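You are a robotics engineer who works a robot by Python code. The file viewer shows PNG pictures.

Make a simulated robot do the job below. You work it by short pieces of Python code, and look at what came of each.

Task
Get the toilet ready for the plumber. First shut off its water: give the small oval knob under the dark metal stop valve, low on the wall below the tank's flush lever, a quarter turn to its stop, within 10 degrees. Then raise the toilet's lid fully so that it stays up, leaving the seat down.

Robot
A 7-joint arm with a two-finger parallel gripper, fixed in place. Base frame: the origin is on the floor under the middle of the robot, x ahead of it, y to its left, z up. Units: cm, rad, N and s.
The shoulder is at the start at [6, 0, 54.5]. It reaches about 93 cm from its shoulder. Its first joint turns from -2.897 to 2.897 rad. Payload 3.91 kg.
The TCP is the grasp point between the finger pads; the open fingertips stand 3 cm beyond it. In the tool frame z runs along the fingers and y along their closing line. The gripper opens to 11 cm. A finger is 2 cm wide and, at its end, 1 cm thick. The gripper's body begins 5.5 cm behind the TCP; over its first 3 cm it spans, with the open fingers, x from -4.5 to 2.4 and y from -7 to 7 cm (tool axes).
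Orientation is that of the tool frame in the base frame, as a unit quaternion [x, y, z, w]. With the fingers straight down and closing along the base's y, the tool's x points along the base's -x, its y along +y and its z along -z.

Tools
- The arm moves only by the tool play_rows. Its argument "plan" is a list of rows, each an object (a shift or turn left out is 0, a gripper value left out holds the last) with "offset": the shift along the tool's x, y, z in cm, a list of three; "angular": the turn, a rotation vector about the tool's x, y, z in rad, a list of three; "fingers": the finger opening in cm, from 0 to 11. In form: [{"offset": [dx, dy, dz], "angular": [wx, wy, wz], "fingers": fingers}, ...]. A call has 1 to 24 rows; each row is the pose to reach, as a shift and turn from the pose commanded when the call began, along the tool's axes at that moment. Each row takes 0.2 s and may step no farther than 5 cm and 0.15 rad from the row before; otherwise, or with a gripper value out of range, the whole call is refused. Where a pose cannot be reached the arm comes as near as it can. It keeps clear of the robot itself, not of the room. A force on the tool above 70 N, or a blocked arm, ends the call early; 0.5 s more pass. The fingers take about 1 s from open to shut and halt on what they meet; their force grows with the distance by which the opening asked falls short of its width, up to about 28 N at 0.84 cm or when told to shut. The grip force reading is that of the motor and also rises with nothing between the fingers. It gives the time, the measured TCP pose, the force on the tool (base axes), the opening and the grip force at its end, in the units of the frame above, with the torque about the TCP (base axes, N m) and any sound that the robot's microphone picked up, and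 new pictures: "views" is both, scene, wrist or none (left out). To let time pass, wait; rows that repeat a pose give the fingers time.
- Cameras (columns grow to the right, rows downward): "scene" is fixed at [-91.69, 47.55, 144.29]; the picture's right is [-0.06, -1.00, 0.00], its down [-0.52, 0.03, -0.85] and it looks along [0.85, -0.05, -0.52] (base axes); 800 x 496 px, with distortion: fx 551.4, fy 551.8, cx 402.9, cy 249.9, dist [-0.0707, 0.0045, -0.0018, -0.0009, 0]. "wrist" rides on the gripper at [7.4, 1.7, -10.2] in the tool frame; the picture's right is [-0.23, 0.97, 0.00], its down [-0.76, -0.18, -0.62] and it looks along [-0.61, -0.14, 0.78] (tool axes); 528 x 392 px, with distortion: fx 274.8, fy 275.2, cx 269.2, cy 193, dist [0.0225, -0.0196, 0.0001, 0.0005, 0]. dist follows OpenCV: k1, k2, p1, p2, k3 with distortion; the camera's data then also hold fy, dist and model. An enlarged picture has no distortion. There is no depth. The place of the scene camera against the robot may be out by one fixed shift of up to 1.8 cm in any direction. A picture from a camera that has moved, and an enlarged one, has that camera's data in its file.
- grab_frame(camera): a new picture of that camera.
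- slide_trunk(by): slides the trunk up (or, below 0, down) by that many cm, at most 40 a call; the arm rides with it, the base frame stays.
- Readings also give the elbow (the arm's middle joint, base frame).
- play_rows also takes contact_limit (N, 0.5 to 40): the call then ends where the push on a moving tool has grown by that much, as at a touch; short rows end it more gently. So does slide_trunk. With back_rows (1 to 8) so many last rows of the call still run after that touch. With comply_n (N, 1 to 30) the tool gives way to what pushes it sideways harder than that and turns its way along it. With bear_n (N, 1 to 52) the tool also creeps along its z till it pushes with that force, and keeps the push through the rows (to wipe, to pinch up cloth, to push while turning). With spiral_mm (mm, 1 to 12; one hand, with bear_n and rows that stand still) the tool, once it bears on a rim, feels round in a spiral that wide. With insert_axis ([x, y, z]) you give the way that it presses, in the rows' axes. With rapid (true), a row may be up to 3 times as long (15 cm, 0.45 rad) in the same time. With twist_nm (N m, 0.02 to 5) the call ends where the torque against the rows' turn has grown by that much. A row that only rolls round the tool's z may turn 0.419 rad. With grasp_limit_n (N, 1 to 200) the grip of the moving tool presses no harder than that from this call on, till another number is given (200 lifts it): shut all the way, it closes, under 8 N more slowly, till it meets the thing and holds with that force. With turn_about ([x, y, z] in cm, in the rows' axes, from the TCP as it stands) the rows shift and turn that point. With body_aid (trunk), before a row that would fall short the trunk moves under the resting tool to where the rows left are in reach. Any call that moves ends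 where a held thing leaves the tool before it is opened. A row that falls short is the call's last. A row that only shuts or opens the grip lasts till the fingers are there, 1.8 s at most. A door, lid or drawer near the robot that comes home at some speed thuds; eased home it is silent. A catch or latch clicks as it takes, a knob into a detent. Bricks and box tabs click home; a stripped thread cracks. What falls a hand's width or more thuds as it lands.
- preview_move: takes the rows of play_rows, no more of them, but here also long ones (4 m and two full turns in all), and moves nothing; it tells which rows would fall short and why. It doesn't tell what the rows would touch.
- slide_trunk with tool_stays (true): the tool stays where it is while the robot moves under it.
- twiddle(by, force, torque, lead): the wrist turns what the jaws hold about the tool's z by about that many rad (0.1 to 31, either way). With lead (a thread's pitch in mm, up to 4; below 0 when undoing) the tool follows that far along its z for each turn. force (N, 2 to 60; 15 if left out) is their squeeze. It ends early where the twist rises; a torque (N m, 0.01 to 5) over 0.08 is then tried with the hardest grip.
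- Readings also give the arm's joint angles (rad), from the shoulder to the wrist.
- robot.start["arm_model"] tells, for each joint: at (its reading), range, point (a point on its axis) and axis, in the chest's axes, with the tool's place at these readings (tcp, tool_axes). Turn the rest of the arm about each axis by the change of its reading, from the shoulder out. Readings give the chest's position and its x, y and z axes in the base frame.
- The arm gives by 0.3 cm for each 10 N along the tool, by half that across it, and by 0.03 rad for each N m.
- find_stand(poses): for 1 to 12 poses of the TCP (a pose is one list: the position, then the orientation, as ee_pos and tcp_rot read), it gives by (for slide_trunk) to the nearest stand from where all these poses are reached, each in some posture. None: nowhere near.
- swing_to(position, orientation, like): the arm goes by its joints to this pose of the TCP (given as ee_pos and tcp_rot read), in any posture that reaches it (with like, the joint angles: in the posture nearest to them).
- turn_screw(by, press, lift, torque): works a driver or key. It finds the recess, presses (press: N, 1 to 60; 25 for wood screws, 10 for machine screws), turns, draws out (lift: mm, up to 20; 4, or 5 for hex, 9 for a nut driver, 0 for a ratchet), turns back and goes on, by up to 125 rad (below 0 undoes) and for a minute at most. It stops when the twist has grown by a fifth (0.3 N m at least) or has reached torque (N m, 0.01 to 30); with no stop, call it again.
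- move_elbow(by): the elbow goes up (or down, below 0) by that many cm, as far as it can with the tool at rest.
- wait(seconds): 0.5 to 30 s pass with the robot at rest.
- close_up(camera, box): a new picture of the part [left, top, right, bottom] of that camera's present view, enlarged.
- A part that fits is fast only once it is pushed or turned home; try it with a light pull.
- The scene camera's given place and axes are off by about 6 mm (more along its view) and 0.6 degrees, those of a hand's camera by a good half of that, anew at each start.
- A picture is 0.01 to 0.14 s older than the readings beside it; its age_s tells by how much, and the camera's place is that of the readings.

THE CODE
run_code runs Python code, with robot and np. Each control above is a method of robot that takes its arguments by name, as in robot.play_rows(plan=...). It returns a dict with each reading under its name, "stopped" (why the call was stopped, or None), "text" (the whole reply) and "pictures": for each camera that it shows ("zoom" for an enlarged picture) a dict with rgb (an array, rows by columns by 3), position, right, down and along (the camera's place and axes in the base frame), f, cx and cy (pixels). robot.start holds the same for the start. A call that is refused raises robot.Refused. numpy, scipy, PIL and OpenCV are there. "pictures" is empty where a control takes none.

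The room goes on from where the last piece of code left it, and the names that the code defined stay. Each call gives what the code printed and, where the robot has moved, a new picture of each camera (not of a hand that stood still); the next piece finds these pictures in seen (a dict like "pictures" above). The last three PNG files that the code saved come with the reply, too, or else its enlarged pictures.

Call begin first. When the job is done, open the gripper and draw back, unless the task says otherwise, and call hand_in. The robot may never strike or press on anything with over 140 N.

Request:
begin()

```text
The code runs in /workdir/runs/start0.
clock: 0.0
ee_pos: [44.56, -5.35, 83.07]
tcp_rot: [0.0, 1.0, 0.0, 0.0]
ft_force: [0.5, 0.6, -0.3]
ft_torque: [0.0, 0.01, -0.02]
opening: 10.96
grip_force: 0.1
joint angles: [0.71, 0.079, 0.628, 1.262, -0.047, 1.815, -0.094]
elbow: [11.75, -2.05, 91.85]
trunk travel left (down, up): [-10.0, 9.0]
chest position: [-0.02, -0.02, 54.46]
chest axes: [[1.0, 0.0, -0.0013], [0.0, 1.0, -0.0008], [0.0013, 0.0008, 1.0]]
at 0 s; pictures: scene, wrist
```

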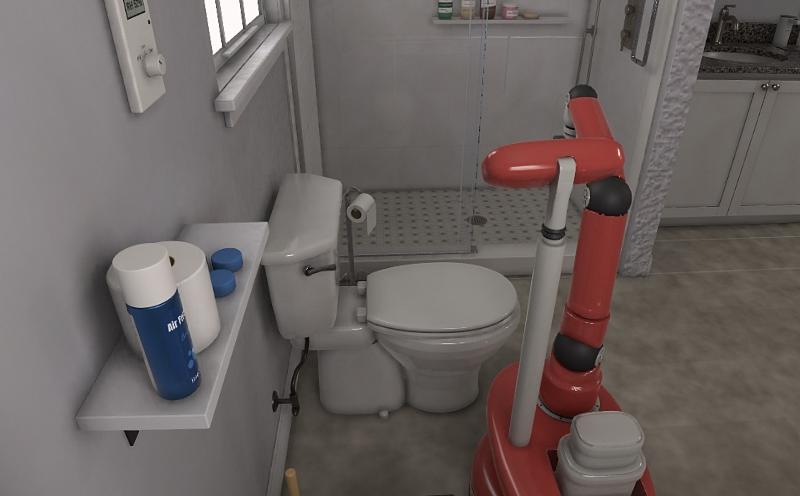

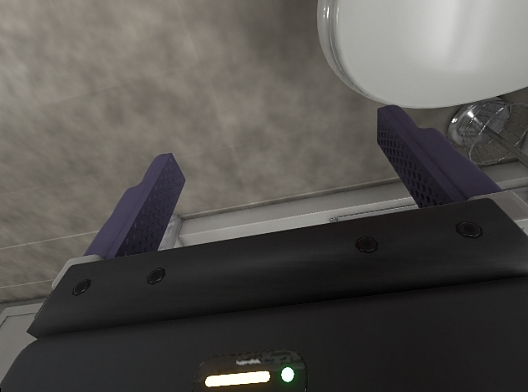

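```python
print(robot.start.keys())
print(robot.start['arm_model'])
print(robot.start['text'])
from PIL import Image
r=robot.close_up(camera='scene', box=[240,320,360,440])
print(r['text'])
Image.fromarray(r['pictures']['zoom']['rgb']).save('a.png')
print({k:v for k,v in r['pictures']['zoom'].items() if k!='rgb'})
r=robot.close_up(camera='scene', box=[250,170,550,440])
Image.fromarray(r['pictures']['zoom']['rgb']).save('b.png')
print({k:v for k,v in robot.start['pictures']['scene'].items() if k!='rgb'})
print({k:v for k,v in robot.start['pictures']['wrist'].items() if k!='rgb'})
```

```text
dict_keys(['stopped', 'text', 'clock', 'ee_pos', 'tcp_rot', 'ft_force', 'ft_torque', 'opening', 'grip_force', 'joint angles', 'elbow', 'trunk travel left (down, up)', 'chest position', 'chest axes', 'pictures', 'arm_model'])
{'at': [0.71, 0.07819, 0.62814, 1.26135, -0.0466, 1.81567, -0.09425], 'range': [[-2.86234, 2.86234], [-1.46608, 2.05949], [-2.56563, 2.56563], [0.03491, 2.56563], [-2.86234, 2.86234], [-2.00713, 2.00713], [-3.00197, 3.00197]], 'point': [[5.95, -0.03, -16.72], [5.93, -0.04, 0.03], [6.58, -0.62, 11.23], [11.88, -2.28, 37.12], [21.61, -3.39, 43.51], [44.3, -5.56, 49.25], [44.32, -5.55, 42.25]], 'axis': [[0.0013, 0.0008, -1.0], [0.6518, 0.7584, 0.0014], [0.058, -0.0517, 0.997], [0.083, 0.9955, 0.0468], [0.9653, -0.092, 0.2445], [0.0945, 0.9955, 0.0016], [0.0023, 0.0014, -1.0]], 'slides': [False, False, False, False, False, False, False], 'tcp': [44.35, -5.53, 28.75], 'tool_axes': [[-1.0, 0.0004, -0.0023], [0.0004, 1.0, 0.0014], [0.0023, 0.0014, -1.0]]}
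clock: 0.0
ee_pos: [44.56, -5.35, 83.07]
tcp_rot: [0.0, 1.0, 0.0, 0.0]
ft_force: [0.5, 0.6, -0.3]
ft_torque: [0.0, 0.01, -0.02]
opening: 10.96
grip_force: 0.1
joint angles: [0.71, 0.079, 0.628, 1.262, -0.047, 1.815, -0.094]
elbow: [11.75, -2.05, 91.85]
trunk travel left (down, up): [-10.0, 9.0]
chest position: [-0.02, -0.02, 54.46]
chest axes: [[1.0, 0.0, -0.0013], [0.0, 1.0, -0.0008], [0.0013, 0.0008, 1.0]]
4.06 times; it has an f, cx and cy of its own
{'position': array([-91.69,  47.55, 144.29]), 'right': array([-0.0588, -0.9983,  0.    ]), 'down': array([-0.5215,  0.0307, -0.8527]), 'along': array([ 0.8512, -0.0501, -0.5224]), 'f': 2237.7, 'cx': 822.6, 'cy': -284.9, 'age_s': 0.122}
{'position': array([-91.69,  47.55, 144.29]), 'right': array([-0.0588, -0.9983,  0.    ]), 'down': array([-0.5215,  0.0307, -0.8527]), 'along': array([ 0.8512, -0.0501, -0.5224]), 'f': 551.4, 'cx': 402.9, 'cy': 249.9, 'fy': 551.8, 'dist': array([-0.0707,  0.0045, -0.0018, -0.0009,  0.    ]), 'model': 'radial', 'age_s': 0.122}
{'position': array([37.12, -3.75, 93.36]), 'right': array([ 0.2275,  0.9738, -0.0018]), 'down': array([ 0.7621, -0.1768,  0.6228]), 'along': array([ 0.6062, -0.143 , -0.7823]), 'f': 274.8, 'cx': 269.2, 'cy': 193.0, 'fy': 275.2, 'dist': array([ 0.0225, -0.0196,  0.0001,  0.0005,  0.    ]), 'model': 'radial', 'age_s': 0.103}
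at 0 s; pictures: a.png, b.png
```

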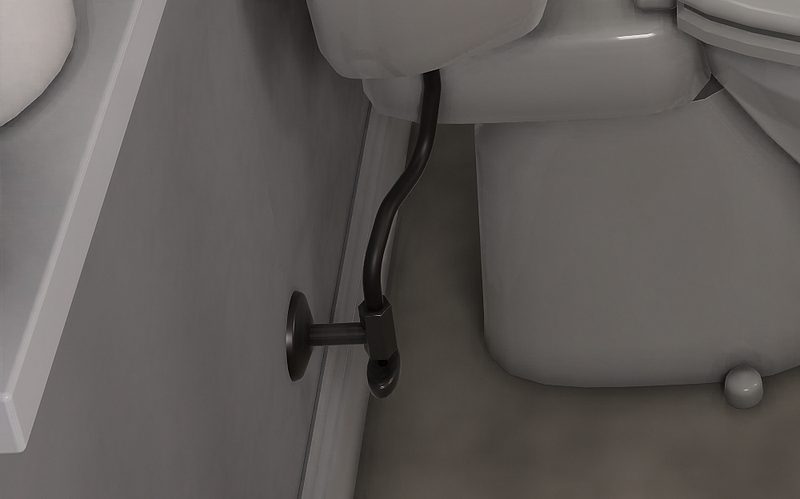

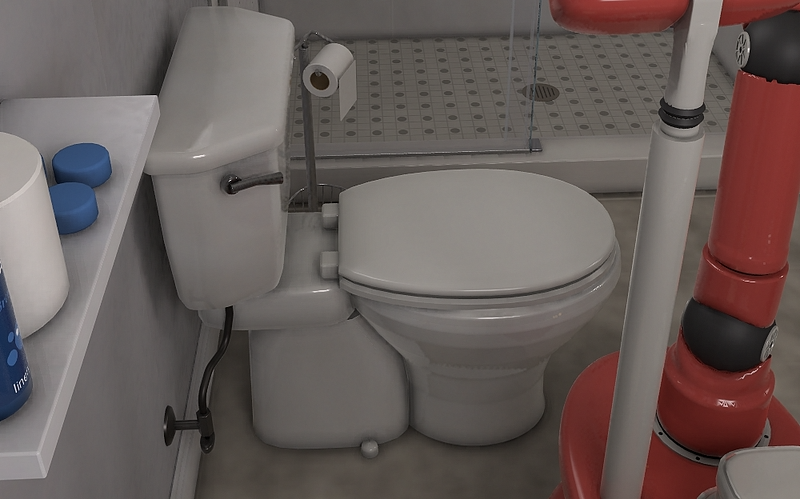

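```python
import cv2
from scipy.spatial.transform import Rotation as Rot
np.set_printoptions(precision=3, suppress=True)
AM=robot.start['arm_model']
state={'r':robot.start}
def upd(r):
    if 'ee_pos' in r: state['r']=r
    return r
def pose():
    r=state['r']; return np.array(r['ee_pos'],float), Rot.from_quat(r['tcp_rot']).as_matrix()
def ray(pic,u,v):
    if 'dist' in pic and pic.get('dist') is not None:
        K=np.array([[pic['f'],0,pic['cx']],[0,pic.get('fy',pic['f']),pic['cy']],[0,0,1]])
        x,y=cv2.undistortPoints(np.array([[[u,v]]],float),K,np.array(pic['dist'],float))[0,0]
    else:
        x,y=(u-pic['cx'])/pic['f'],(v-pic['cy'])/pic['f']
    d=np.array(pic['along'])+x*np.array(pic['right'])+y*np.array(pic['down'])
    return np.array(pic['position'],float), d/np.linalg.norm(d)
def hit(pic,u,v,ax,val):
    o,d=ray(pic,u,v); return o+d*(val-o[ax])/d[ax]
def proj(pic,P):
    P=np.atleast_2d(np.array(P,float))-np.array(pic['position'])
    c=np.stack([P@np.array(pic['right']),P@np.array(pic['down']),P@np.array(pic['along'])],1)
    K=np.array([[pic['f'],0,pic['cx']],[0,pic.get('fy',pic['f']),pic['cy']],[0,0,1]])
    dist=np.array(pic['dist'],float) if pic.get('dist') is not None else np.zeros(5)
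    return cv2.projectPoints(c,np.zeros(3),np.zeros(3),K,dist)[0][:,0]
def tri(rays):
    A=np.zeros((3,3));b=np.zeros(3)
    for o,d in rays:
        M=np.eye(3)-np.outer(d,d);A+=M;b+=M@o
    p=np.linalg.solve(A,b)
    return p,[float(np.linalg.norm(np.cross(p-o,d))) for o,d in rays]
def fk(q,chest=None):
    if chest is None: chest=np.array(state['r']['chest position'],float)
    R=np.eye(3);t=np.zeros(3);pts=[];axs=[]
    for i in range(7):
        p=np.array(AM['point'][i]);a=np.array(AM['axis'][i]);a=a/np.linalg.norm(a)
        pw=R@p+t;aw=R@a
        pts.append(pw+chest);axs.append(aw)
        Ri=Rot.from_rotvec(aw*(q[i]-AM['at'][i])).as_matrix()
        R=Ri@R;t=Ri@(t-pw)+pw
    tcp=R@np.array(AM['tcp'])+t+chest
    Rt=R@np.array(AM['tool_axes']).T
    return tcp,Rt,np.array(pts),np.array(axs)
def show(r):
    print('stopped:',r.get('stopped'))
    for k in ['clock','ee_pos','tcp_rot','ft_force','ft_torque','opening','grip_force','joint angles','elbow','chest position']:
        if k in r: print(' ',k,r[k])
def save(pic,name): Image.fromarray(pic['rgb']).save(name)
S0=robot.start['pictures']['scene']
print(fk(robot.start['joint angles']))
r=robot.close_up(camera='scene', box=[262,380,322,425]); Z1=r['pictures']['zoom'];save(Z1,'a.png');print(r['text'])
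r=robot.close_up(camera='scene', box=[440,60,700,496]); save(r['pictures']['zoom'],'b.png')
r=robot.close_up(camera='scene', box=[440,260,560,350]); save(r['pictures']['zoom'],'c.png')
```

```text
(array([44.355, -5.578, 83.162]), array([[-1.   ,  0.001,  0.002],
       [ 0.001,  1.   ,  0.002],
       [-0.002,  0.002, -1.   ]]), array([[  5.93 ,  -0.05 ,  37.74 ],
       [  5.91 ,  -0.06 ,  54.49 ],
       [  6.567,  -0.646,  65.689],
       [ 11.883,  -2.32 ,  91.575],
       [ 21.621,  -3.435,  97.952],
       [ 44.318,  -5.611, 103.662],
       [ 44.333,  -5.6  ,  96.662]]), array([[ 0.001,  0.001, -1.   ],
       [ 0.652,  0.758,  0.001],
       [ 0.059, -0.052,  0.997],
       [ 0.083,  0.995,  0.047],
       [ 0.966, -0.092,  0.243],
       [ 0.095,  0.996,  0.002],
       [ 0.002,  0.002, -1.   ]]))
10.74 times; it has an f, cx and cy of its own
at 0 s; pictures: a.png, b.png, c.png
```

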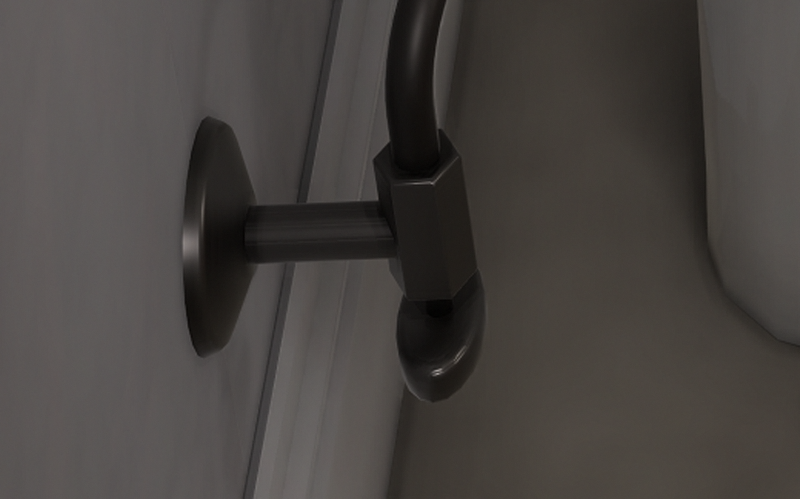

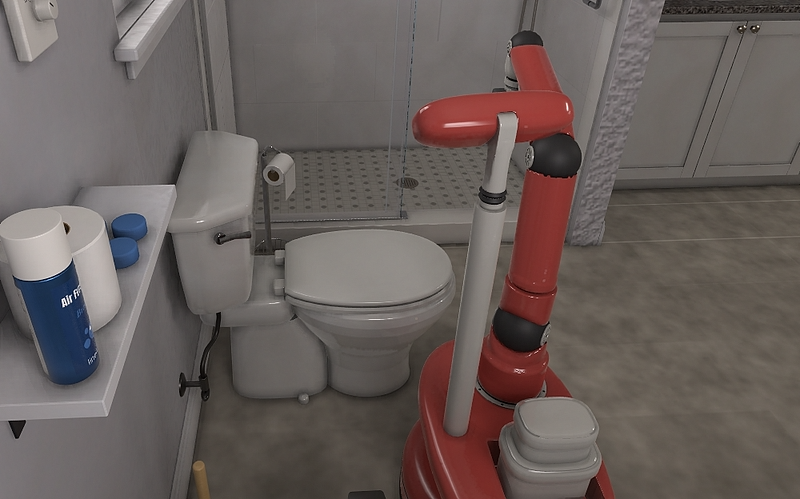

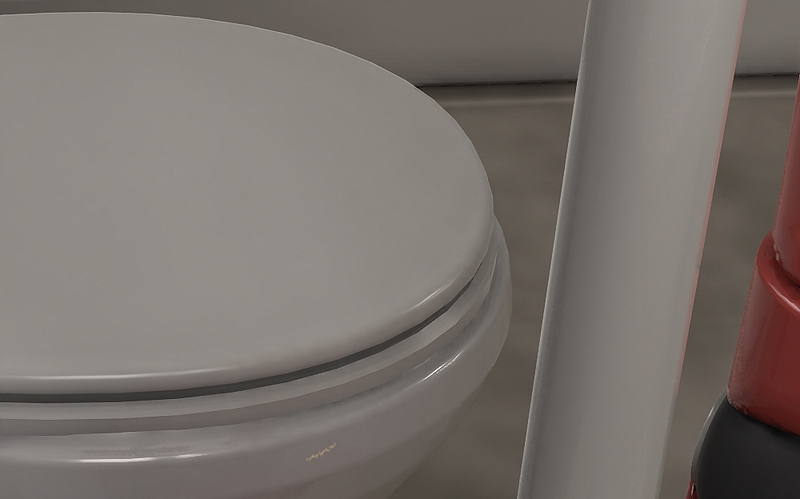

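```python
def ori(h,p,roll=0):
    h,p=np.radians(h),np.radians(p)
    z=np.array([np.cos(p)*np.cos(h),np.cos(p)*np.sin(h),-np.sin(p)])
    x=-np.array([np.sin(p)*np.cos(h),np.sin(p)*np.sin(h),np.cos(p)])
    R=np.stack([x,np.cross(z,x),z],1)
    return R@Rot.from_rotvec([0,0,np.radians(roll)]).as_matrix()
def quat(R): return Rot.from_matrix(R).as_quat().tolist()
def interp(p0,R0,p1,R1,ds=3.5,da=0.11):
    rv=Rot.from_matrix(R0.T@R1).as_rotvec()
    n=max(1,int(np.ceil(max(np.linalg.norm(p1-p0)/ds,np.linalg.norm(rv)/da))))
    return [(p0+(p1-p0)*k/n,R0@Rot.from_rotvec(rv*k/n).as_matrix()) for k in range(1,n+1)]
def rows_for(poses,fingers=None,base=None):
    p0,R0=base if base is not None else pose()
    rows=[]
    for p,R in poses:
        d={'offset':(R0.T@(p-p0)).tolist(),'angular':Rot.from_matrix(R0.T@R).as_rotvec().tolist()}
        if fingers is not None: d['fingers']=float(fingers)
        rows.append(d)
    return rows
def follow(poses,fingers=None,**kw):
    r=None
    for i in range(0,len(poses),24):
        r=upd(robot.play_rows(plan=rows_for(poses[i:i+24],fingers),**kw))
        if r.get('stopped'): 
            print('STOP',r['stopped']);break
    return r
def goto(p,R=None,fingers=None,ds=3.5,da=0.11,**kw):
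    p0,R0=pose()
    if R is None: R=R0
    return follow(interp(p0,R0,np.array(p,float),R,ds,da),fingers,**kw)
def prev(p,R):
    r=robot.preview_move(plan=rows_for([(np.array(p,float),R)]));print(r['text']);return r
prev([25,35,72],ori(80,70))
r=goto([25,35,72],ori(80,70));show(r)
```

```text
every row is in reach
stopped: None
  clock 3.3
  ee_pos [25.05, 35.1, 72.05]
  tcp_rot [-0.633, 0.755, 0.109, 0.133]
  ft_force [-0.2, -0.2, 0.2]
  ft_torque [-0.04, -0.04, -0.02]
  opening 10.96
  grip_force 0.0
  joint angles [0.265, -0.326, 0.983, 1.843, 0.511, 1.229, -0.778]
  elbow [-2.86, 5.91, 90.85]
  chest position [0.03, 0.18, 54.5]
at 3 s; pictures: scene, wrist
```

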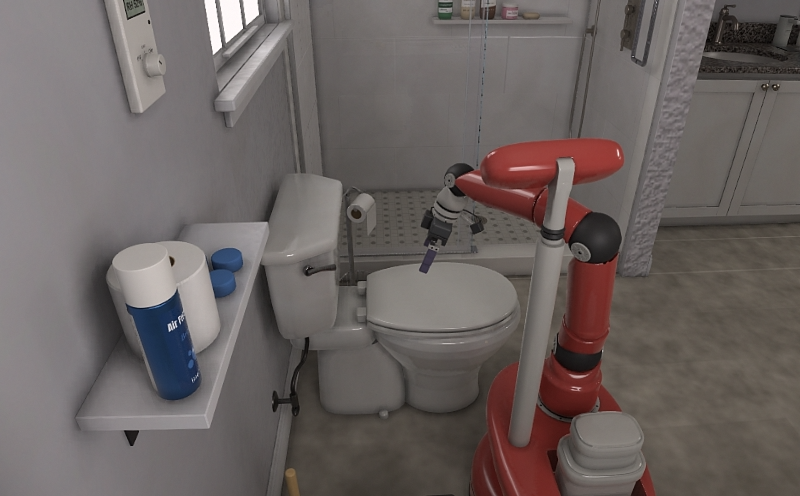

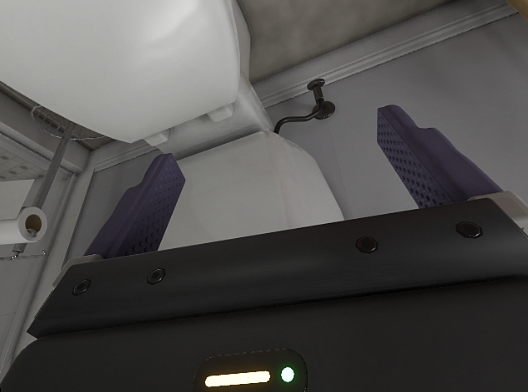

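```python
W1=seen['wrist']
r=robot.close_up(camera='wrist', box=[275,65,365,132]); Z2=r['pictures']['zoom'];save(Z2,'a.png');print(r['text'])
print(tri([ray(W1,316,84),ray(Z1,440,340)]))
print(tri([ray(W1,326,109),ray(Z1,205,237)]))
for uv in [(368,322),(440,333),(517,297),(440,262),(368,275)]:
    print(uv,hit(S0,*uv,2,42))
for uv in [(325,412),(385,414),(440,412),(288,440),(280,490),(475,480),(455,494)]:
    print(uv,hit(S0,*uv,2,0))
```

```text
5.89 times; it has an f, cx and cy of its own
(array([23.278, 72.772, 18.996]), [0.17203001723741615, 0.17203001723740421])
(array([22.775, 78.263, 23.45 ]), [0.2202093861042697, 0.22020938610428892])
(368, 322) [35.216 50.325 42.   ]
(440, 333) [29.021 29.826 42.   ]
(517, 297) [44.719  3.759 42.   ]
(440, 262) [66.305 25.502 42.   ]
(368, 275) [59.806 50.194 42.   ]
(325, 412) [39.531 66.375  0.   ]
(385, 414) [37.535 46.005  0.   ]
(440, 412) [37.288 27.297  0.   ]
(288, 440) [28.208 77.657  0.   ]
(280, 490) [ 9.722 77.983  0.   ]
(475, 480) [ 9.895 19.821  0.   ]
(455, 494) [ 5.547 26.473  0.   ]
at 3 s; pictures: a.png
```

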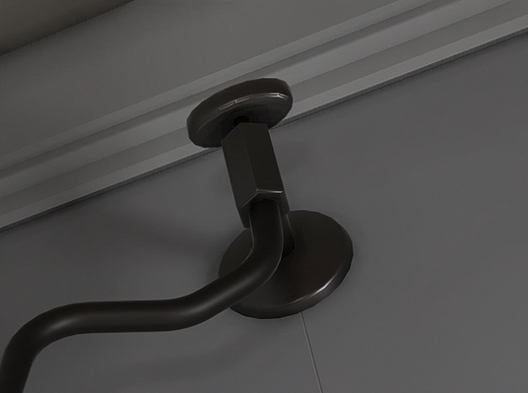

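```python
r=upd(robot.slide_trunk(by=-8));show(r)
prev([17,50,45],ori(75,55))
r=goto([17,50,45],ori(75,55));show(r)
```

```text
stopped: None
  clock 4.8
  ee_pos [25.03, 34.99, 64.16]
  tcp_rot [-0.632, 0.755, 0.111, 0.133]
  ft_force [-0.2, -0.1, 0.6]
  ft_torque [0.02, -0.04, 0.02]
  opening 10.96
  grip_force 0.0
  joint angles [0.283, -0.337, 0.986, 1.845, 0.529, 1.237, -0.792]
  elbow [-3.13, 6.17, 82.51]
  chest position [-0.03, 0.09, 46.62]
every row is in reach
stopped: None
  clock 8.2
  ee_pos [17.09, 50.02, 45.19]
  tcp_rot [-0.58, 0.757, 0.183, 0.239]
  ft_force [-0.1, 0.3, 0.3]
  ft_torque [0.01, 0.01, 0.01]
  opening 10.96
  grip_force 0.1
  joint angles [-0.71, 0.26, 0.742, 2.11, -0.803, 0.3, 0.782]
  elbow [13.78, 10.06, 82.12]
  chest position [-0.01, 0.12, 46.6]
at 8 s; pictures: scene, wrist
```

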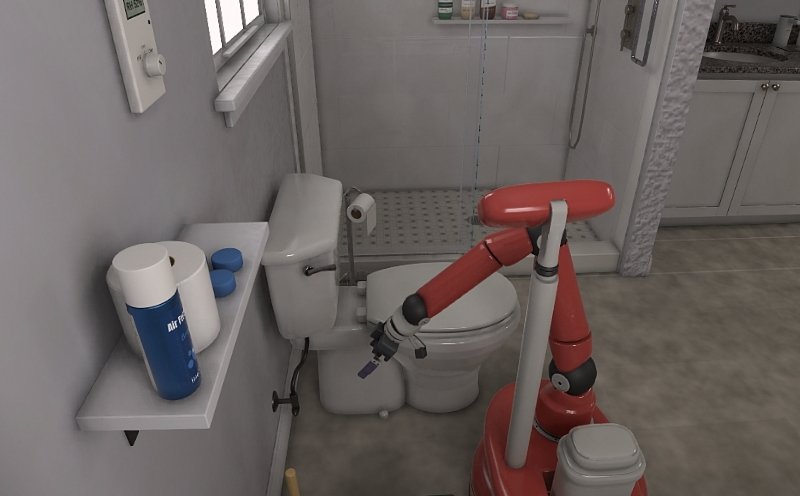

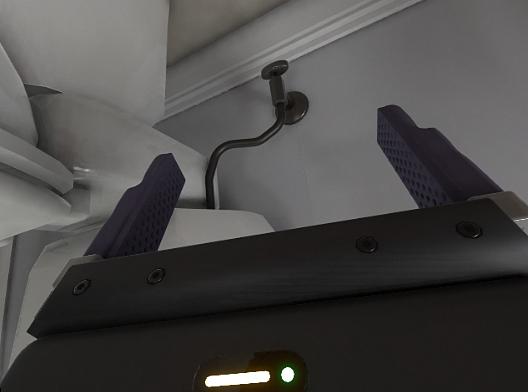

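```python
W2=seen['wrist']
r=robot.close_up(camera='wrist', box=[230,50,330,125]); Z3=r['pictures']['zoom'];save(Z3,'a.png')
prev([18,58,25],ori(70,20))
r=goto([17,55,34],ori(72,35));show(r)
r=goto([18,58,25],ori(70,20));show(r)
```

```text
every row is in reach
stopped: None
  clock 10.1
  ee_pos [16.95, 54.91, 33.76]
  tcp_rot [-0.522, 0.717, 0.274, 0.373]
  ft_force [-0.4, 0.1, -0.1]
  ft_torque [-0.03, -0.04, 0.0]
  opening 10.96
  grip_force 0.1
  joint angles [-0.873, 0.66, 0.651, 2.211, -2.625, 0.724, 2.503]
  elbow [20.64, 20.98, 74.32]
  chest position [0.02, 0.31, 46.56]
stopped: None
  clock 11.2
  ee_pos [17.67, 57.23, 27.33]
  tcp_rot [-0.485, 0.686, 0.311, 0.443]
  ft_force [0.5, 0.2, -0.6]
  ft_torque [-0.01, 0.03, 0.01]
  opening 10.96
  grip_force 0.0
  joint angles [-0.834, 0.997, 0.703, 2.143, -2.857, 1.114, 2.489]
  elbow [26.25, 26.11, 64.55]
  chest position [0.03, 0.32, 46.61]
at 11 s; pictures: scene, wrist, a.png
```

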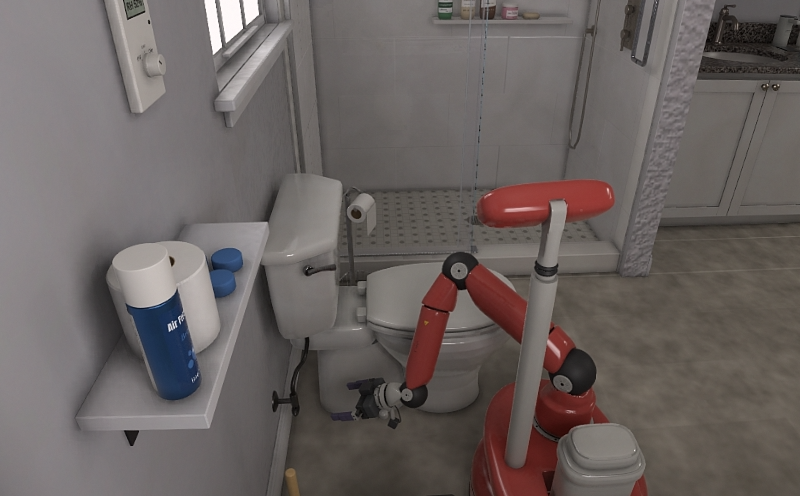

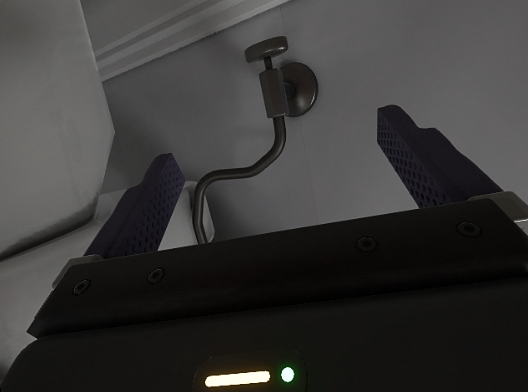

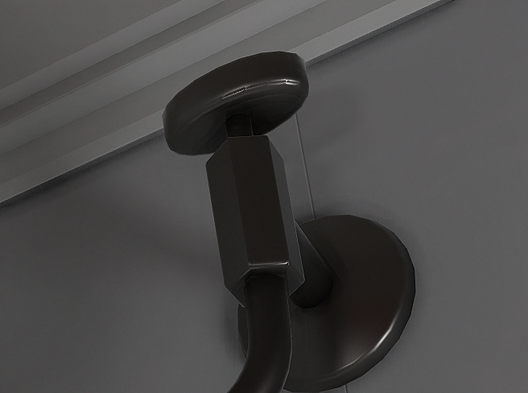

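```python
print(state['r']['text'])
W3=seen['wrist']
r=robot.close_up(camera='wrist', box=[215,25,335,125]); Z4=r['pictures']['zoom'];save(Z4,'a.png')
from scipy.optimize import least_squares
LO=np.array(AM['range'])[:,0];HI=np.array(AM['range'])[:,1]
def ik(p,R,q0,chest=None,w=0.02,elbow=None,we=0.02):
    p=np.array(p,float);q0=np.array(q0,float)
    def f(q):
        t,Rt,pts,_=fk(q,chest)
        e=[t-p,30*Rot.from_matrix(R.T@Rt).as_rotvec(),w*(q-q0)]
        if elbow is not None: e.append(we*(pts[3]-np.array(elbow)))
        return np.concatenate(e)
    s=least_squares(f,np.clip(q0,LO+1e-3,HI-1e-3),bounds=(LO,HI))
    t,Rt,pts,_=fk(s.x,chest)
    return s.x,np.linalg.norm(t-p),pts
print(fk(state['r']['joint angles'])[0])
K=np.array([23.3,72.8,19])
for h in [20,30,45,60,90,110]:
  for pit in [0,15]:
    q,e,pts=ik(K,ori(h,pit),[-1.5,1.2,0,1.2,0,-1,0],w=0.05)
    print(h,pit,q,round(e,2),pts[3],pts[5])
```

```text
clock: 11.2
ee_pos: [17.67, 57.23, 27.33]
tcp_rot: [-0.485, 0.686, 0.311, 0.443]
ft_force: [0.5, 0.2, -0.6]
ft_torque: [-0.01, 0.03, 0.01]
opening: 10.96
grip_force: 0.0
joint angles: [-0.834, 0.997, 0.703, 2.143, -2.857, 1.114, 2.489]
elbow: [26.25, 26.11, 64.55]
out of reach, approached as far as the arm can: row 3 (row 3: joint 5 at its end (1 is at the shoulder); short by 2.5 cm and 0.07 rad)
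joints allow a turn about the tool's z of: [0.873, -5.585]
trunk travel left (down, up): [-2.0, 17.0]
chest position: [0.03, 0.32, 46.61]
chest axes: [[1.0, 0.0001, -0.0009], [-0.0001, 1.0, -0.004], [0.0009, 0.004, 1.0]]
[17.647 57.418 27.826]
20 0 [-1.459  1.724  0.487  0.586  0.87  -1.469 -0.911] 0.0 [ 8.268 36.739 37.628] [ 4.036 65.789 18.998]
20 15 [-1.391  1.578  0.536  0.784  1.047 -1.367 -0.938] 0.0 [10.738 37.438 43.144] [ 4.692 66.028 24.304]
30 0 [-1.43   1.582  0.327  0.901  0.858 -1.389 -0.705] 0.0 [ 9.99  37.48  42.675] [ 5.546 62.551 18.998]
30 15 [-1.38   1.459  0.383  1.025  1.016 -1.225 -0.786] 0.0 [11.7   37.46  47.346] [ 6.15  62.9   24.304]
45 0 [-1.438  1.464  0.144  1.164  0.702 -1.255 -0.436] 0.0 [10.389 37.644 46.918] [ 8.804 58.304 18.997]
45 15 [-1.422  1.341  0.152  1.257  0.848 -1.004 -0.523] 0.0 [10.905 37.256 51.548] [ 9.298 58.798 24.303]
60 0 [-1.429  1.409  0.021  1.31   0.417 -1.187 -0.185] 0.0 [11.18  37.472 48.94 ] [13.051 55.046 18.997]
60 15 [-1.449  1.287 -0.018  1.391  0.499 -0.881 -0.207] 0.0 [10.495 36.997 53.501] [13.4   55.65  24.303]
90 0 [-1.312  1.407 -0.094  1.328 -0.293 -1.203  0.206] 0.0 [15.902 36.488 49.067] [23.302 52.3   18.997]
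90 15 [-1.298  1.283 -0.066  1.408 -0.384 -0.902  0.233] 0.0 [16.157 35.809 53.671] [23.302 52.998 24.303]
110 0 [-1.279  1.484 -0.239  1.139 -0.669 -1.3    0.508] 0.0 [17.651 36.042 46.247] [30.315 53.537 18.998]
110 15 [-1.307  1.363 -0.265  1.234 -0.826 -1.07   0.602] 0.0 [16.66  36.112 50.801] [30.076 54.193 24.304]
at 11 s; pictures: a.png
```

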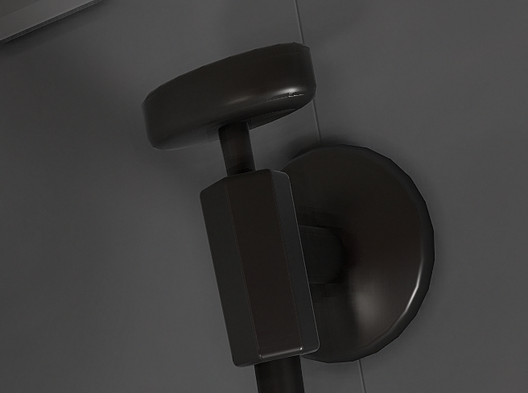

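```python
r=goto([17,55,34],ori(72,35));show(r)
r=goto([15,50,45],ori(75,55));show(r)
q,e,pts=ik([15,50,45],ori(75,55),[-1.4,0.3,0,2.1,0,0.3,0],w=0.1);print(q,e,pts)
q0=np.array(r['joint angles'])
for s in np.linspace(0,1,9):
    t,Rt,pts,_=fk(q0+(q-q0)*s);print(t,Rt[:,2],pts[3],pts[5])
```

```text
stopped: None
  clock 12.3
  ee_pos [16.95, 54.76, 34.06]
  tcp_rot [-0.521, 0.716, 0.271, 0.376]
  ft_force [0.5, 1.2, -0.8]
  ft_torque [0.0, 0.02, -0.02]
  opening 10.96
  grip_force 0.1
  joint angles [-0.763, 0.717, 0.794, 2.213, -2.566, 0.784, 2.37]
  elbow [23.32, 20.36, 72.99]
  chest position [0.02, 0.3, 46.6]
stopped: None
  clock 13.8
  ee_pos [14.92, 50.3, 44.93]
  tcp_rot [-0.583, 0.755, 0.183, 0.237]
  ft_force [0.2, 0.7, 0.3]
  ft_torque [-0.01, 0.0, 0.01]
  opening 10.96
  grip_force 0.1
  joint angles [-0.703, 0.272, 0.81, 2.115, -0.909, 0.335, 0.913]
  elbow [13.83, 10.23, 81.75]
  chest position [0.0, 0.28, 46.57]
[-1.564  0.199 -0.165  2.126 -0.121  0.214  0.214] 0.0003293062477197781 [[ 5.95   0.25  29.85 ]
 [ 5.924  0.236 46.6  ]
 [ 5.926  2.448 57.614]
 [ 6.58  11.283 82.567]
 [ 8.531 21.787 77.814]
 [11.959 38.64  61.791]
 [12.998 42.521 56.059]]
[14.933 50.306 45.291] [ 0.146  0.557 -0.818] [13.698 10.445 81.976] [11.943 38.888 62.052]
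[14.773 50.066 44.47 ] [ 0.141  0.537 -0.832] [12.787 10.979 82.007] [11.885 39.061 61.523]
[14.662 49.881 43.897] [ 0.138  0.523 -0.841] [11.852 11.383 82.051] [11.841 39.167 61.145]
[14.599 49.758 43.561] [ 0.136  0.514 -0.847] [10.909 11.658 82.108] [11.813 39.212 60.919]
[14.584 49.698 43.451] [ 0.136  0.512 -0.848] [ 9.973 11.809 82.178] [11.802 39.2   60.838]
[14.617 49.701 43.554] [ 0.137  0.515 -0.846] [ 9.059 11.84  82.26 ] [11.81  39.134 60.896]
[14.698 49.758 43.857] [ 0.14   0.524 -0.84 ] [ 8.181 11.757 82.353] [11.838 39.018 61.082]
[14.825 49.862 44.344] [ 0.143  0.537 -0.831] [ 7.351 11.568 82.456] [11.887 38.852 61.385]
[15. 50. 45.] [ 0.148  0.554 -0.819] [ 6.58  11.283 82.567] [11.959 38.64  61.791]
at 14 s; pictures: scene, wrist
```

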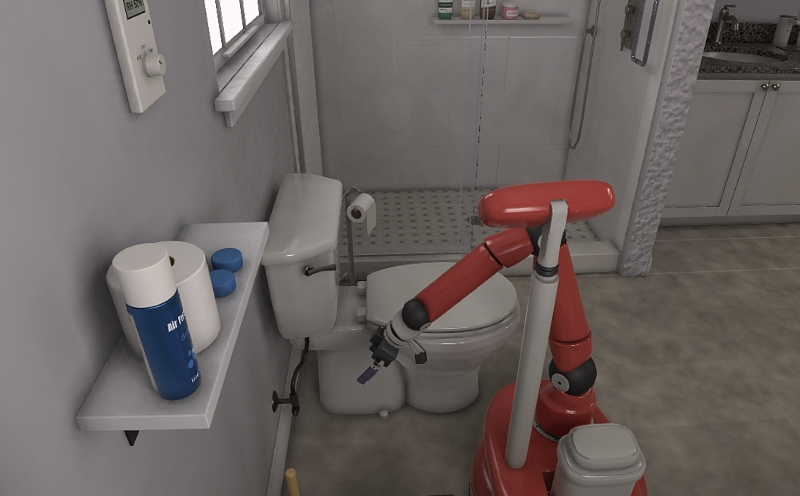

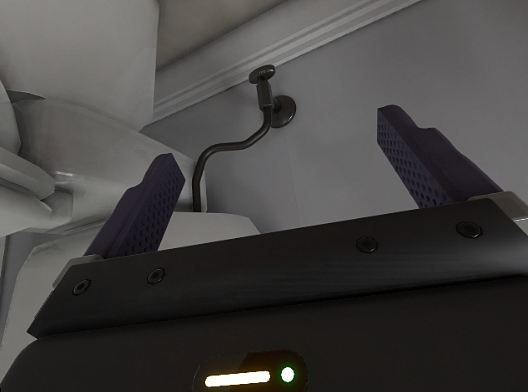

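```python
P=[15,54,38];R=ori(78,30)
q,e,pts=ik(P,R,[-1.45,0.7,0,2.1,0,-0.55,0],w=0.1);print(q,e,pts[3])
q0=np.array(state['r']['joint angles'])
path=[fk(q0+(q-q0)*s) for s in np.linspace(0,1,7)]
for t,Rt,pts,_ in path: print(t,Rt[:,2],pts[3],pts[5])
if max(t[0] for t,_,_,_ in path)<20 and max(t[1] for t,_,_,_ in path)<62:
    r=upd(robot.swing_to(position=P,orientation=quat(R),like=q.tolist()));print(r['text'])
```

```text
[-1.457  0.455 -0.038  2.287  0.074 -0.646 -0.013] 0.000123233827179683 [ 8.273 19.92  78.586]
[14.933 50.306 45.291] [ 0.146  0.557 -0.818] [13.698 10.445 81.976] [11.943 38.888 62.052]
[12.508 50.972 42.8  ] [ 0.023  0.587 -0.809] [13.603 12.121 81.471] [12.043 38.93  59.384]
[10.929 51.79  40.939] [-0.052  0.633 -0.772] [13.185 13.832 80.93 ] [12.004 38.806 56.766]
[10.386 52.68  39.543] [-0.072  0.691 -0.719] [12.438 15.524 80.364] [11.871 38.503 54.276]
[10.946 53.481 38.536] [-0.036  0.754 -0.656] [11.362 17.139 79.779] [11.687 38.026 51.984]
[12.547 53.988 37.967] [ 0.052  0.809 -0.585] [ 9.968 18.622 79.184] [11.491 37.393 49.955]
[15. 54. 38.] [ 0.18   0.847 -0.5  ] [ 8.273 19.92  78.586] [11.31  36.633 48.248]
clock: 16.0
ee_pos: [15.03, 54.0, 37.98]
tcp_rot: [-0.544, 0.674, 0.315, 0.388]
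ft_force: [0.3, 0.4, -0.7]
ft_torque: [0.03, -0.01, 0.02]
opening: 10.96
grip_force: 0.0
joint angles: [-1.461, 0.447, -0.04, 2.286, 0.075, -0.642, -0.01]
elbow: [8.46, 19.34, 78.65]
trunk travel left (down, up): [-2.0, 17.0]
chest position: [-0.01, 0.3, 46.58]
chest axes: [[1.0, 0.0, 0.0], [0.0, 1.0, -0.0036], [0.0, 0.0036, 1.0]]
at 16 s; pictures: scene, wrist
```

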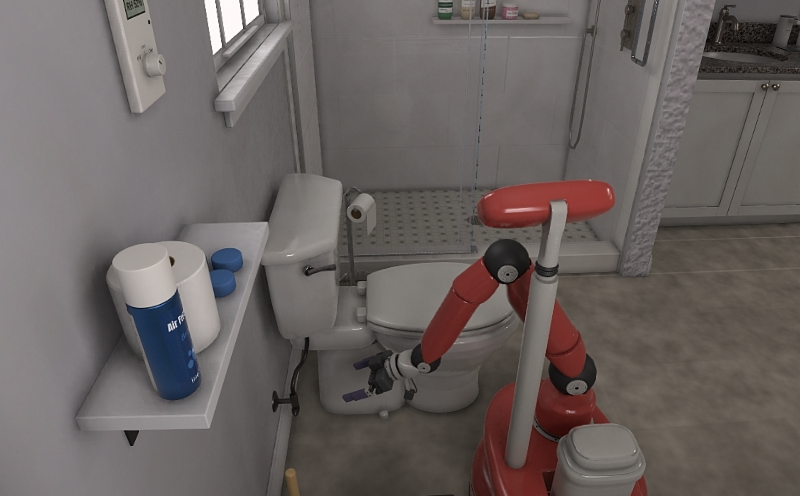

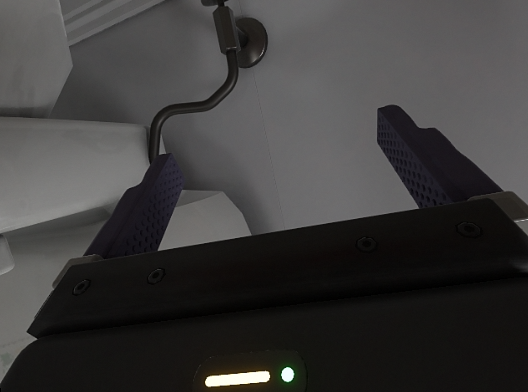

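```python
r=goto([18,58,27],ori(72,15));show(r)
r=goto([19.8,63,19.3],ori(70,0));show(r)
W4=robot.grab_frame(camera='wrist')['pictures']['wrist']
u,v=proj(W4,K)[0];print(u,v)
r=robot.close_up(camera='wrist', box=[int(u-70),max(0,int(v-45)),int(u+70),int(v+60)]); Z5=r['pictures']['zoom'];save(Z5,'a.png')
```

```text
stopped: None
  clock 17.9
  ee_pos [17.86, 58.17, 26.97]
  tcp_rot [-0.467, 0.64, 0.359, 0.494]
  ft_force [-0.7, 0.7, -0.2]
  ft_torque [0.02, 0.02, -0.01]
  opening 10.96
  grip_force 0.0
  joint angles [-1.478, 0.915, -0.059, 2.117, 0.175, -1.199, 0.026]
  elbow [9.27, 31.64, 66.28]
  chest position [-0.01, 0.33, 46.57]
stopped: None
  clock 19.0
  ee_pos [19.85, 62.63, 19.38]
  tcp_rot [-0.407, 0.58, 0.405, 0.578]
  ft_force [-0.1, 0.3, 0.3]
  ft_torque [0.03, 0.0, 0.02]
  opening 10.96
  grip_force 0.1
  joint angles [-1.475, 1.278, -0.072, 1.775, 0.234, -1.468, 0.045]
  elbow [9.65, 36.61, 53.7]
  chest position [0.0, 0.35, 46.58]
271.11003455061956 95.4342200310848
at 19 s; pictures: scene, wrist, a.png
```

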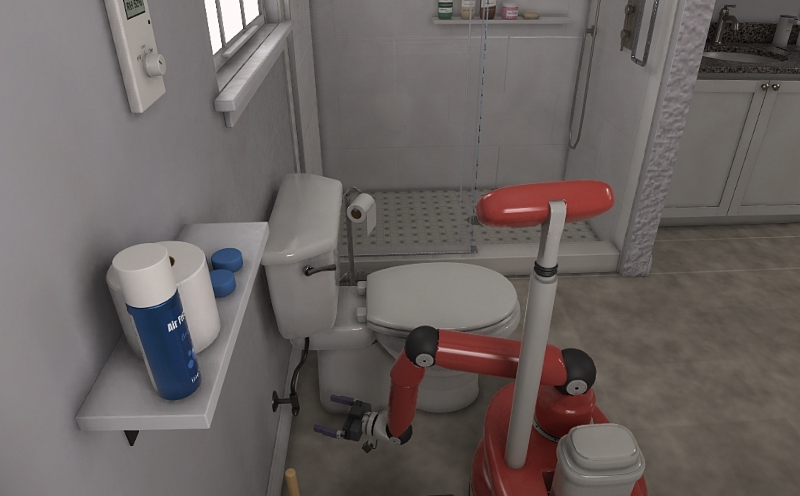

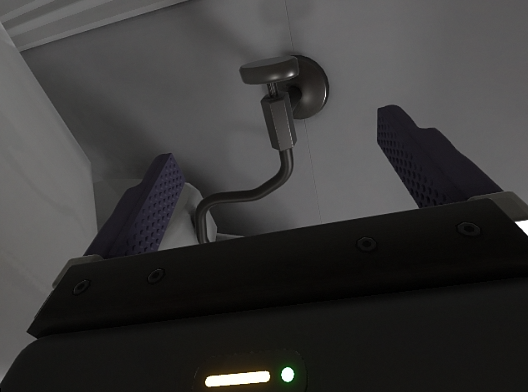

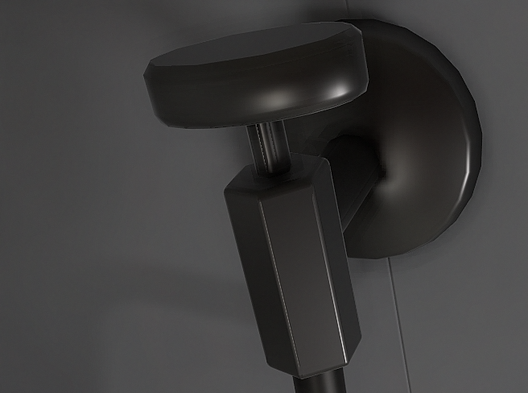

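```python
obs=[(Z2,240,112),(Z3,235,104),(Z4,229,96),(Z5,257,75)]
print(tri([ray(*o) for o in obs]))
print(tri([ray(*o) for o in obs[1:]]))
print(tri([ray(*o) for o in obs]+[ray(Z1,441,335)]))
# hex top centre
print(tri([ray(Z2,265,206),ray(Z3,265,280),ray(Z4,277,357),ray(Z5,318,367)]))
# escutcheon centre
print(tri([ray(Z2,286,264),ray(Z3,326,303),ray(Z4,334,253),ray(Z5,368,138)]))
def knob_pts(c,ang,a=2.35,b=1.15,h=1.4):
    t=np.linspace(0,2*np.pi,60);Rz=Rot.from_rotvec([0,0,np.radians(ang)]).as_matrix()
    return [np.array(c)+np.stack([a*np.cos(t),b*np.sin(t),0*t+s*h/2],1)@Rz.T for s in (-1,1)]
def overlay(pic,curves,gain=2.0,col=(0,255,0)):
    im=np.clip(pic['rgb'].astype(float)*gain,0,255).astype(np.uint8).copy()
    for c in curves:
        uv=proj(pic,c)
        cv2.polylines(im,[np.round(uv*16).astype(np.int32)],False,col,1,cv2.LINE_AA,4)
    return im
Kc=tri([ray(*o) for o in obs])[0]
ims=[overlay(z,knob_pts(Kc,0)) for z in (Z2,Z3,Z4,Z5)]
Image.fromarray(np.vstack([np.hstack([i[:392] for i in ims[:2]]),np.hstack([i[:392] for i in ims[2:]])])).save('a.png')
Image.fromarray(overlay(Z1,knob_pts(Kc,0))).save('b.png')
```

```text
(array([23.534, 74.04 , 17.536]), [0.13084541720784337, 0.10907378727058757, 0.015301564360031234, 0.017079363608807924])
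(array([23.551, 73.98 , 17.524]), [0.05722459169882827, 0.040096366399656184, 0.030690429863154244])
(array([23.504, 73.396, 17.873]), [0.3931167936586699, 0.11769116996898063, 0.2712799315764838, 0.529877334763236, 0.8618562785091298])
(array([23.449, 73.72 , 24.12 ]), [0.16793864269914296, 0.12003976576687077, 0.06792874550720715, 0.06383514042518167])
(array([23.522, 80.163, 21.169]), [0.1616176949594493, 0.10917271099595496, 0.114794142845166, 0.06456157788009458])
at 19 s; pictures: a.png, b.png
```

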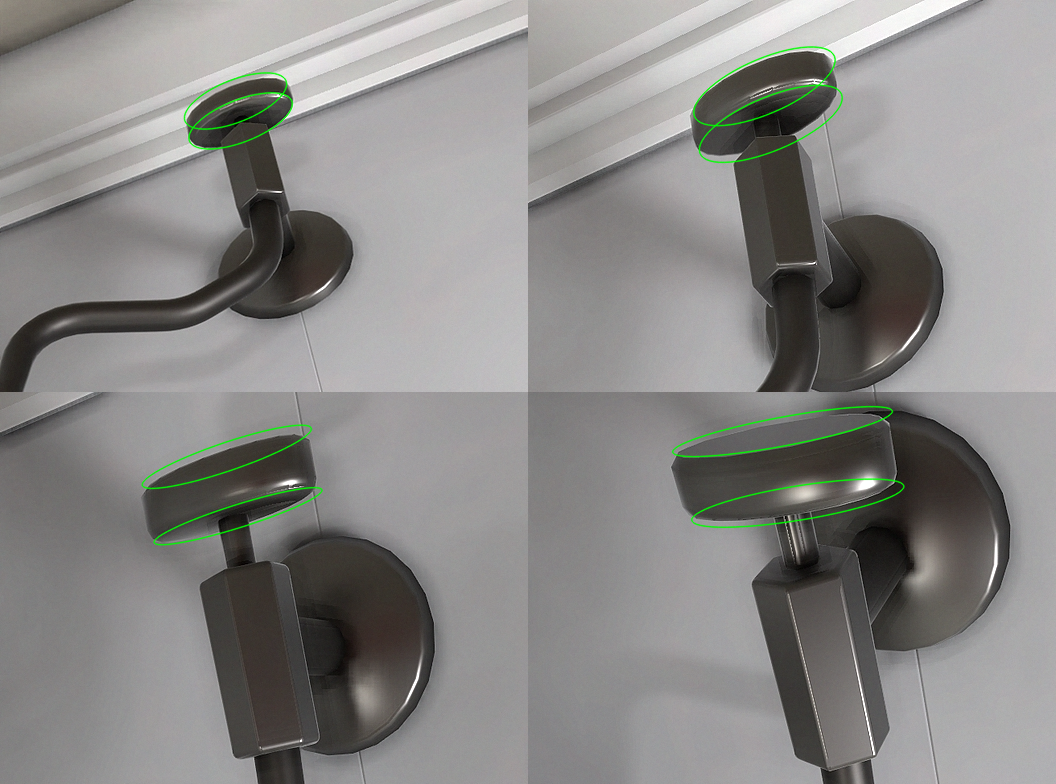

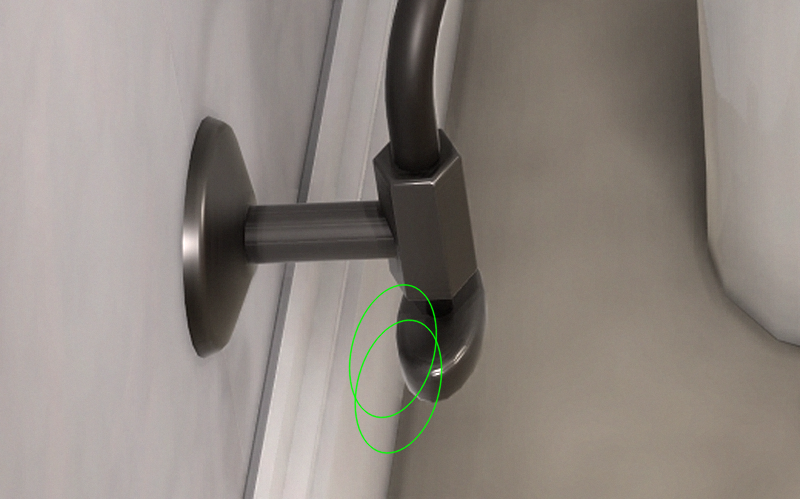

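```python
K=np.array([23.5,73.95,17.5])
def kp(h,back,dz=0,side=0):
    R=ori(h,0); return K-R[:,2]*back+np.array([0,0,dz])+R[:,1]*side,R
p,R=kp(40,7.5);prev(p,R)
r=goto(p,R,fingers=5.5,ds=2,da=0.08);show(r)
r=goto(p,R,fingers=5.5);show(r);print(p)
def kzoom(name=None,half=70,curves=None,gain=2.0):
    W=robot.grab_frame(camera='wrist')['pictures']['wrist']
    u,v=proj(W,K)[0]
    l=int(np.clip(u-half,0,528-2*half));t=int(np.clip(v-half*0.74,0,392-1.48*half))
    Z=robot.close_up(camera='wrist', box=[l,t,l+2*half,t+int(1.48*half)])['pictures']['zoom']
    if name: Image.fromarray(overlay(Z,curves or [],gain)).save(name)
    return Z
Z6=kzoom('a.png',curves=knob_pts(K,0,2.25,1.15))
```

```text
every row is in reach
stopped: None
  clock 20.7
  ee_pos [17.78, 69.28, 17.42]
  tcp_rot [-0.241, 0.664, 0.239, 0.666]
  ft_force [0.0, 0.1, -0.3]
  ft_torque [0.03, -0.02, -0.03]
  opening 5.52
  grip_force 0.0
  joint angles [-1.56, 1.457, 0.129, 1.234, 0.892, -1.384, -0.429]
  elbow [6.11, 37.88, 46.87]
  chest position [-0.12, 0.25, 46.54]
stopped: None
  clock 21.2
  ee_pos [17.7, 69.24, 17.68]
  tcp_rot [-0.243, 0.664, 0.24, 0.665]
  ft_force [-0.3, -0.7, -0.3]
  ft_torque [0.02, 0.05, 0.04]
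  opening 5.52
  grip_force 0.0
  joint angles [-1.56, 1.452, 0.129, 1.244, 0.888, -1.386, -0.426]
  elbow [5.93, 37.53, 47.4]
  chest position [-0.12, 0.25, 46.54]
[17.755 69.129 17.5  ]
at 21 s; pictures: scene, wrist, a.png
```

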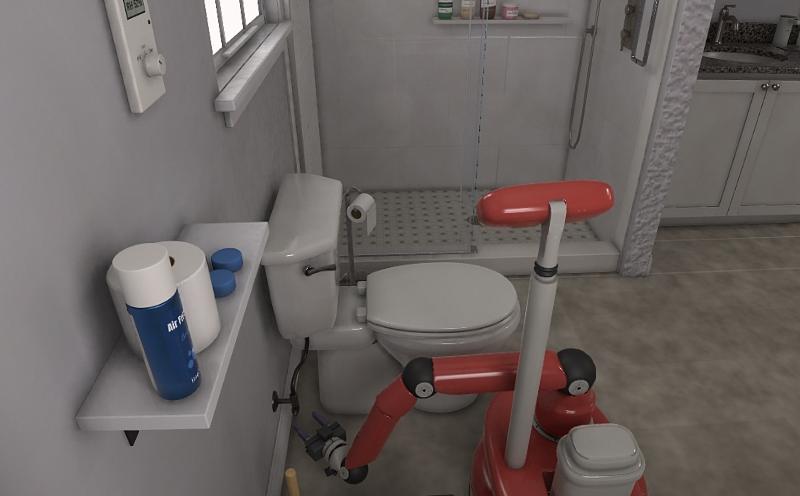

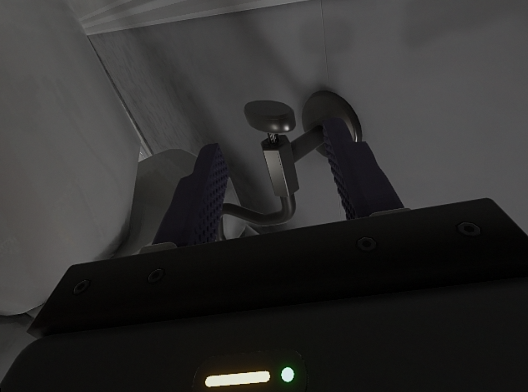

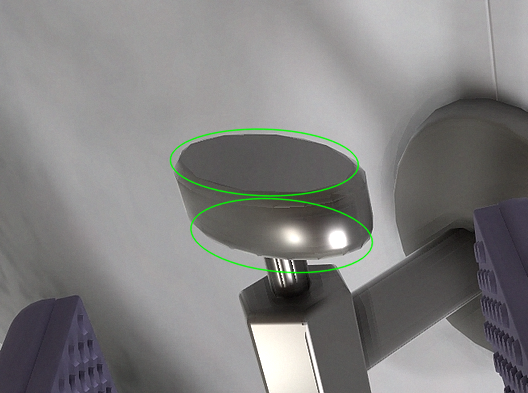

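```python
p,R=kp(35,5.5)
r=goto(p,R,ds=1.5,da=0.05,contact_limit=6);show(r)
p,R=kp(35,0.9)
r=goto(p,R,ds=0.8,da=0.05,contact_limit=5);show(r);print(p)
Z7=kzoom('a.png',half=90,curves=knob_pts(K,0,2.25,1.15))
r=robot.close_up(camera='scene', box=[250,375,370,460]); Image.fromarray(overlay(r['pictures']['zoom'],[],1.8)).save('b.png')
```

```text
stopped: None
  clock 22.4
  ee_pos [19.08, 70.64, 17.28]
  tcp_rot [-0.214, 0.674, 0.215, 0.673]
  ft_force [-0.2, -1.1, 0.7]
  ft_torque [0.01, 0.02, -0.01]
  opening 5.52
  grip_force 0.1
  joint angles [-1.552, 1.511, 0.148, 1.087, 0.958, -1.372, -0.52]
  elbow [6.06, 37.87, 45.11]
  chest position [-0.12, 0.26, 46.54]
stopped: None
  clock 24.7
  ee_pos [22.62, 73.43, 17.63]
  tcp_rot [-0.211, 0.675, 0.212, 0.674]
  ft_force [-0.4, -0.2, -0.7]
  ft_torque [0.02, 0.02, -0.04]
  opening 5.52
  grip_force 0.0
  joint angles [-1.51, 1.573, 0.136, 0.911, 0.949, -1.274, -0.604]
  elbow [7.41, 37.48, 42.66]
  chest position [-0.11, 0.26, 46.54]
[22.763 73.434 17.5  ]
at 25 s; pictures: scene, wrist, a.png, b.png
```

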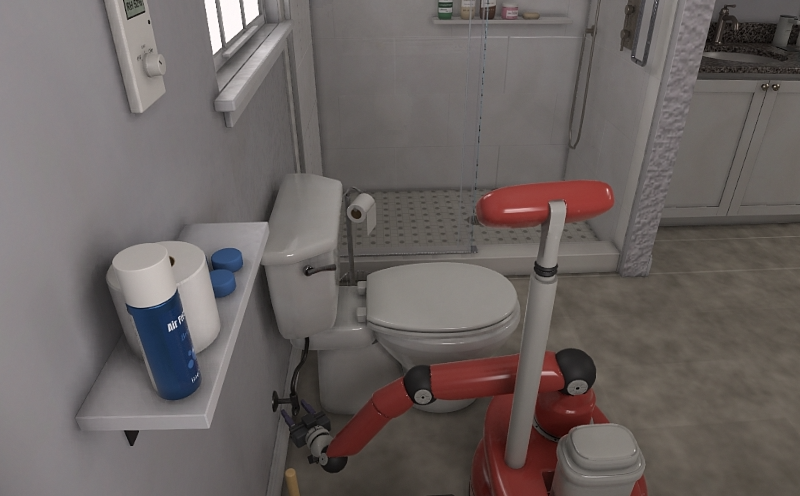

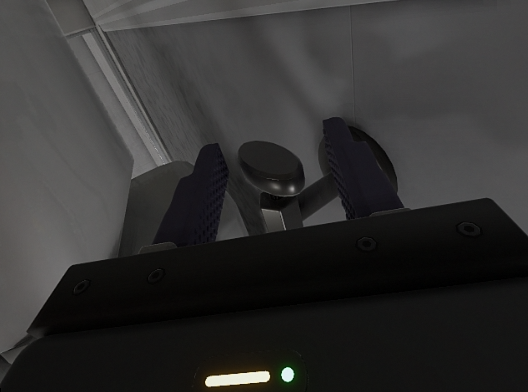

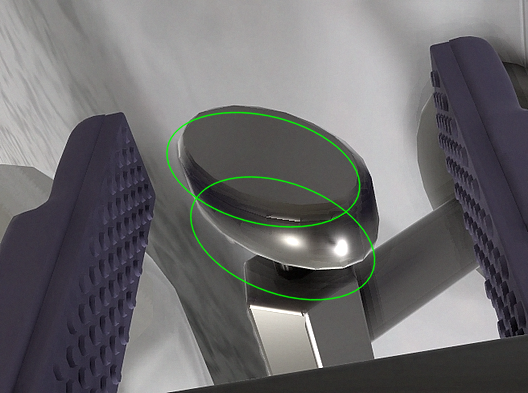

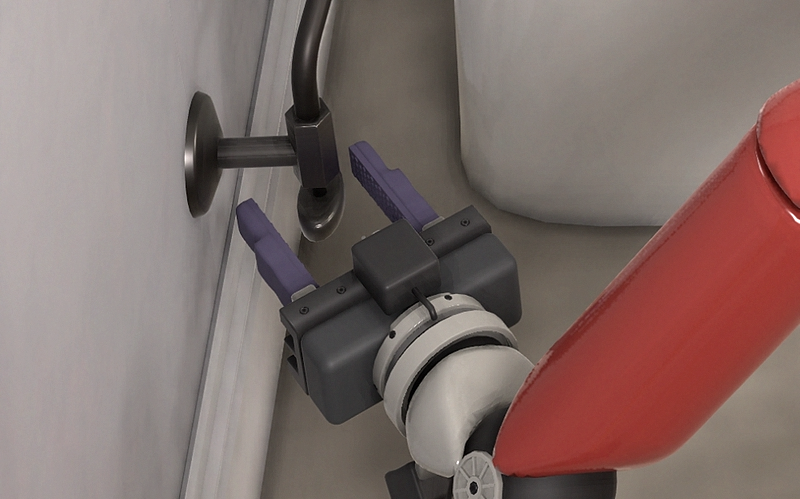

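```python
r0=upd(robot.wait(seconds=1));F0=np.array(r0['ft_force']);T0=np.array(r0['ft_torque']);print(F0,T0)
r=upd(robot.play_rows(plan=[{'fingers':0}]*4,grasp_limit_n=14));print(r['text'])
r=upd(robot.wait(seconds=1));show(r)
Z8=kzoom('a.png',half=90,curves=knob_pts(K,0,2.25,1.15)[:1])
```

```text
[ 0.   0.3 -0.3] [ 0.01 -0.02 -0.03]
clock: 27.6
ee_pos: [22.99, 73.52, 17.61]
tcp_rot: [-0.21, 0.676, 0.21, 0.674]
ft_force: [4.5, -4.3, -0.3]
mean force: [1.93, -2.33, 0.15]
ft_torque: [0.0, -0.01, -0.19]
opening: 2.97
grip_force: 12.9
joint angles: [-1.506, 1.569, 0.136, 0.915, 0.951, -1.274, -0.604]
elbow: [8.09, 37.33, 42.95]
joints allow a turn about the tool's z of: [4.189, -2.443]
trunk travel left (down, up): [-2.0, 17.0]
chest position: [-0.1, 0.26, 46.54]
chest axes: [[1.0, -0.0001, 0.0], [0.0001, 1.0, -0.0054], [0.0, 0.0054, 1.0]]
stopped: None
  clock 28.6
  ee_pos [23.0, 73.52, 17.61]
  tcp_rot [-0.209, 0.677, 0.209, 0.674]
  ft_force [2.2, -2.9, -0.3]
  ft_torque [0.0, 0.0, -0.18]
  opening 2.96
  grip_force 12.3
  joint angles [-1.506, 1.569, 0.136, 0.915, 0.951, -1.272, -0.604]
  elbow [8.09, 37.33, 42.95]
  chest position [-0.1, 0.26, 46.54]
at 29 s; pictures: scene, wrist, a.png
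```

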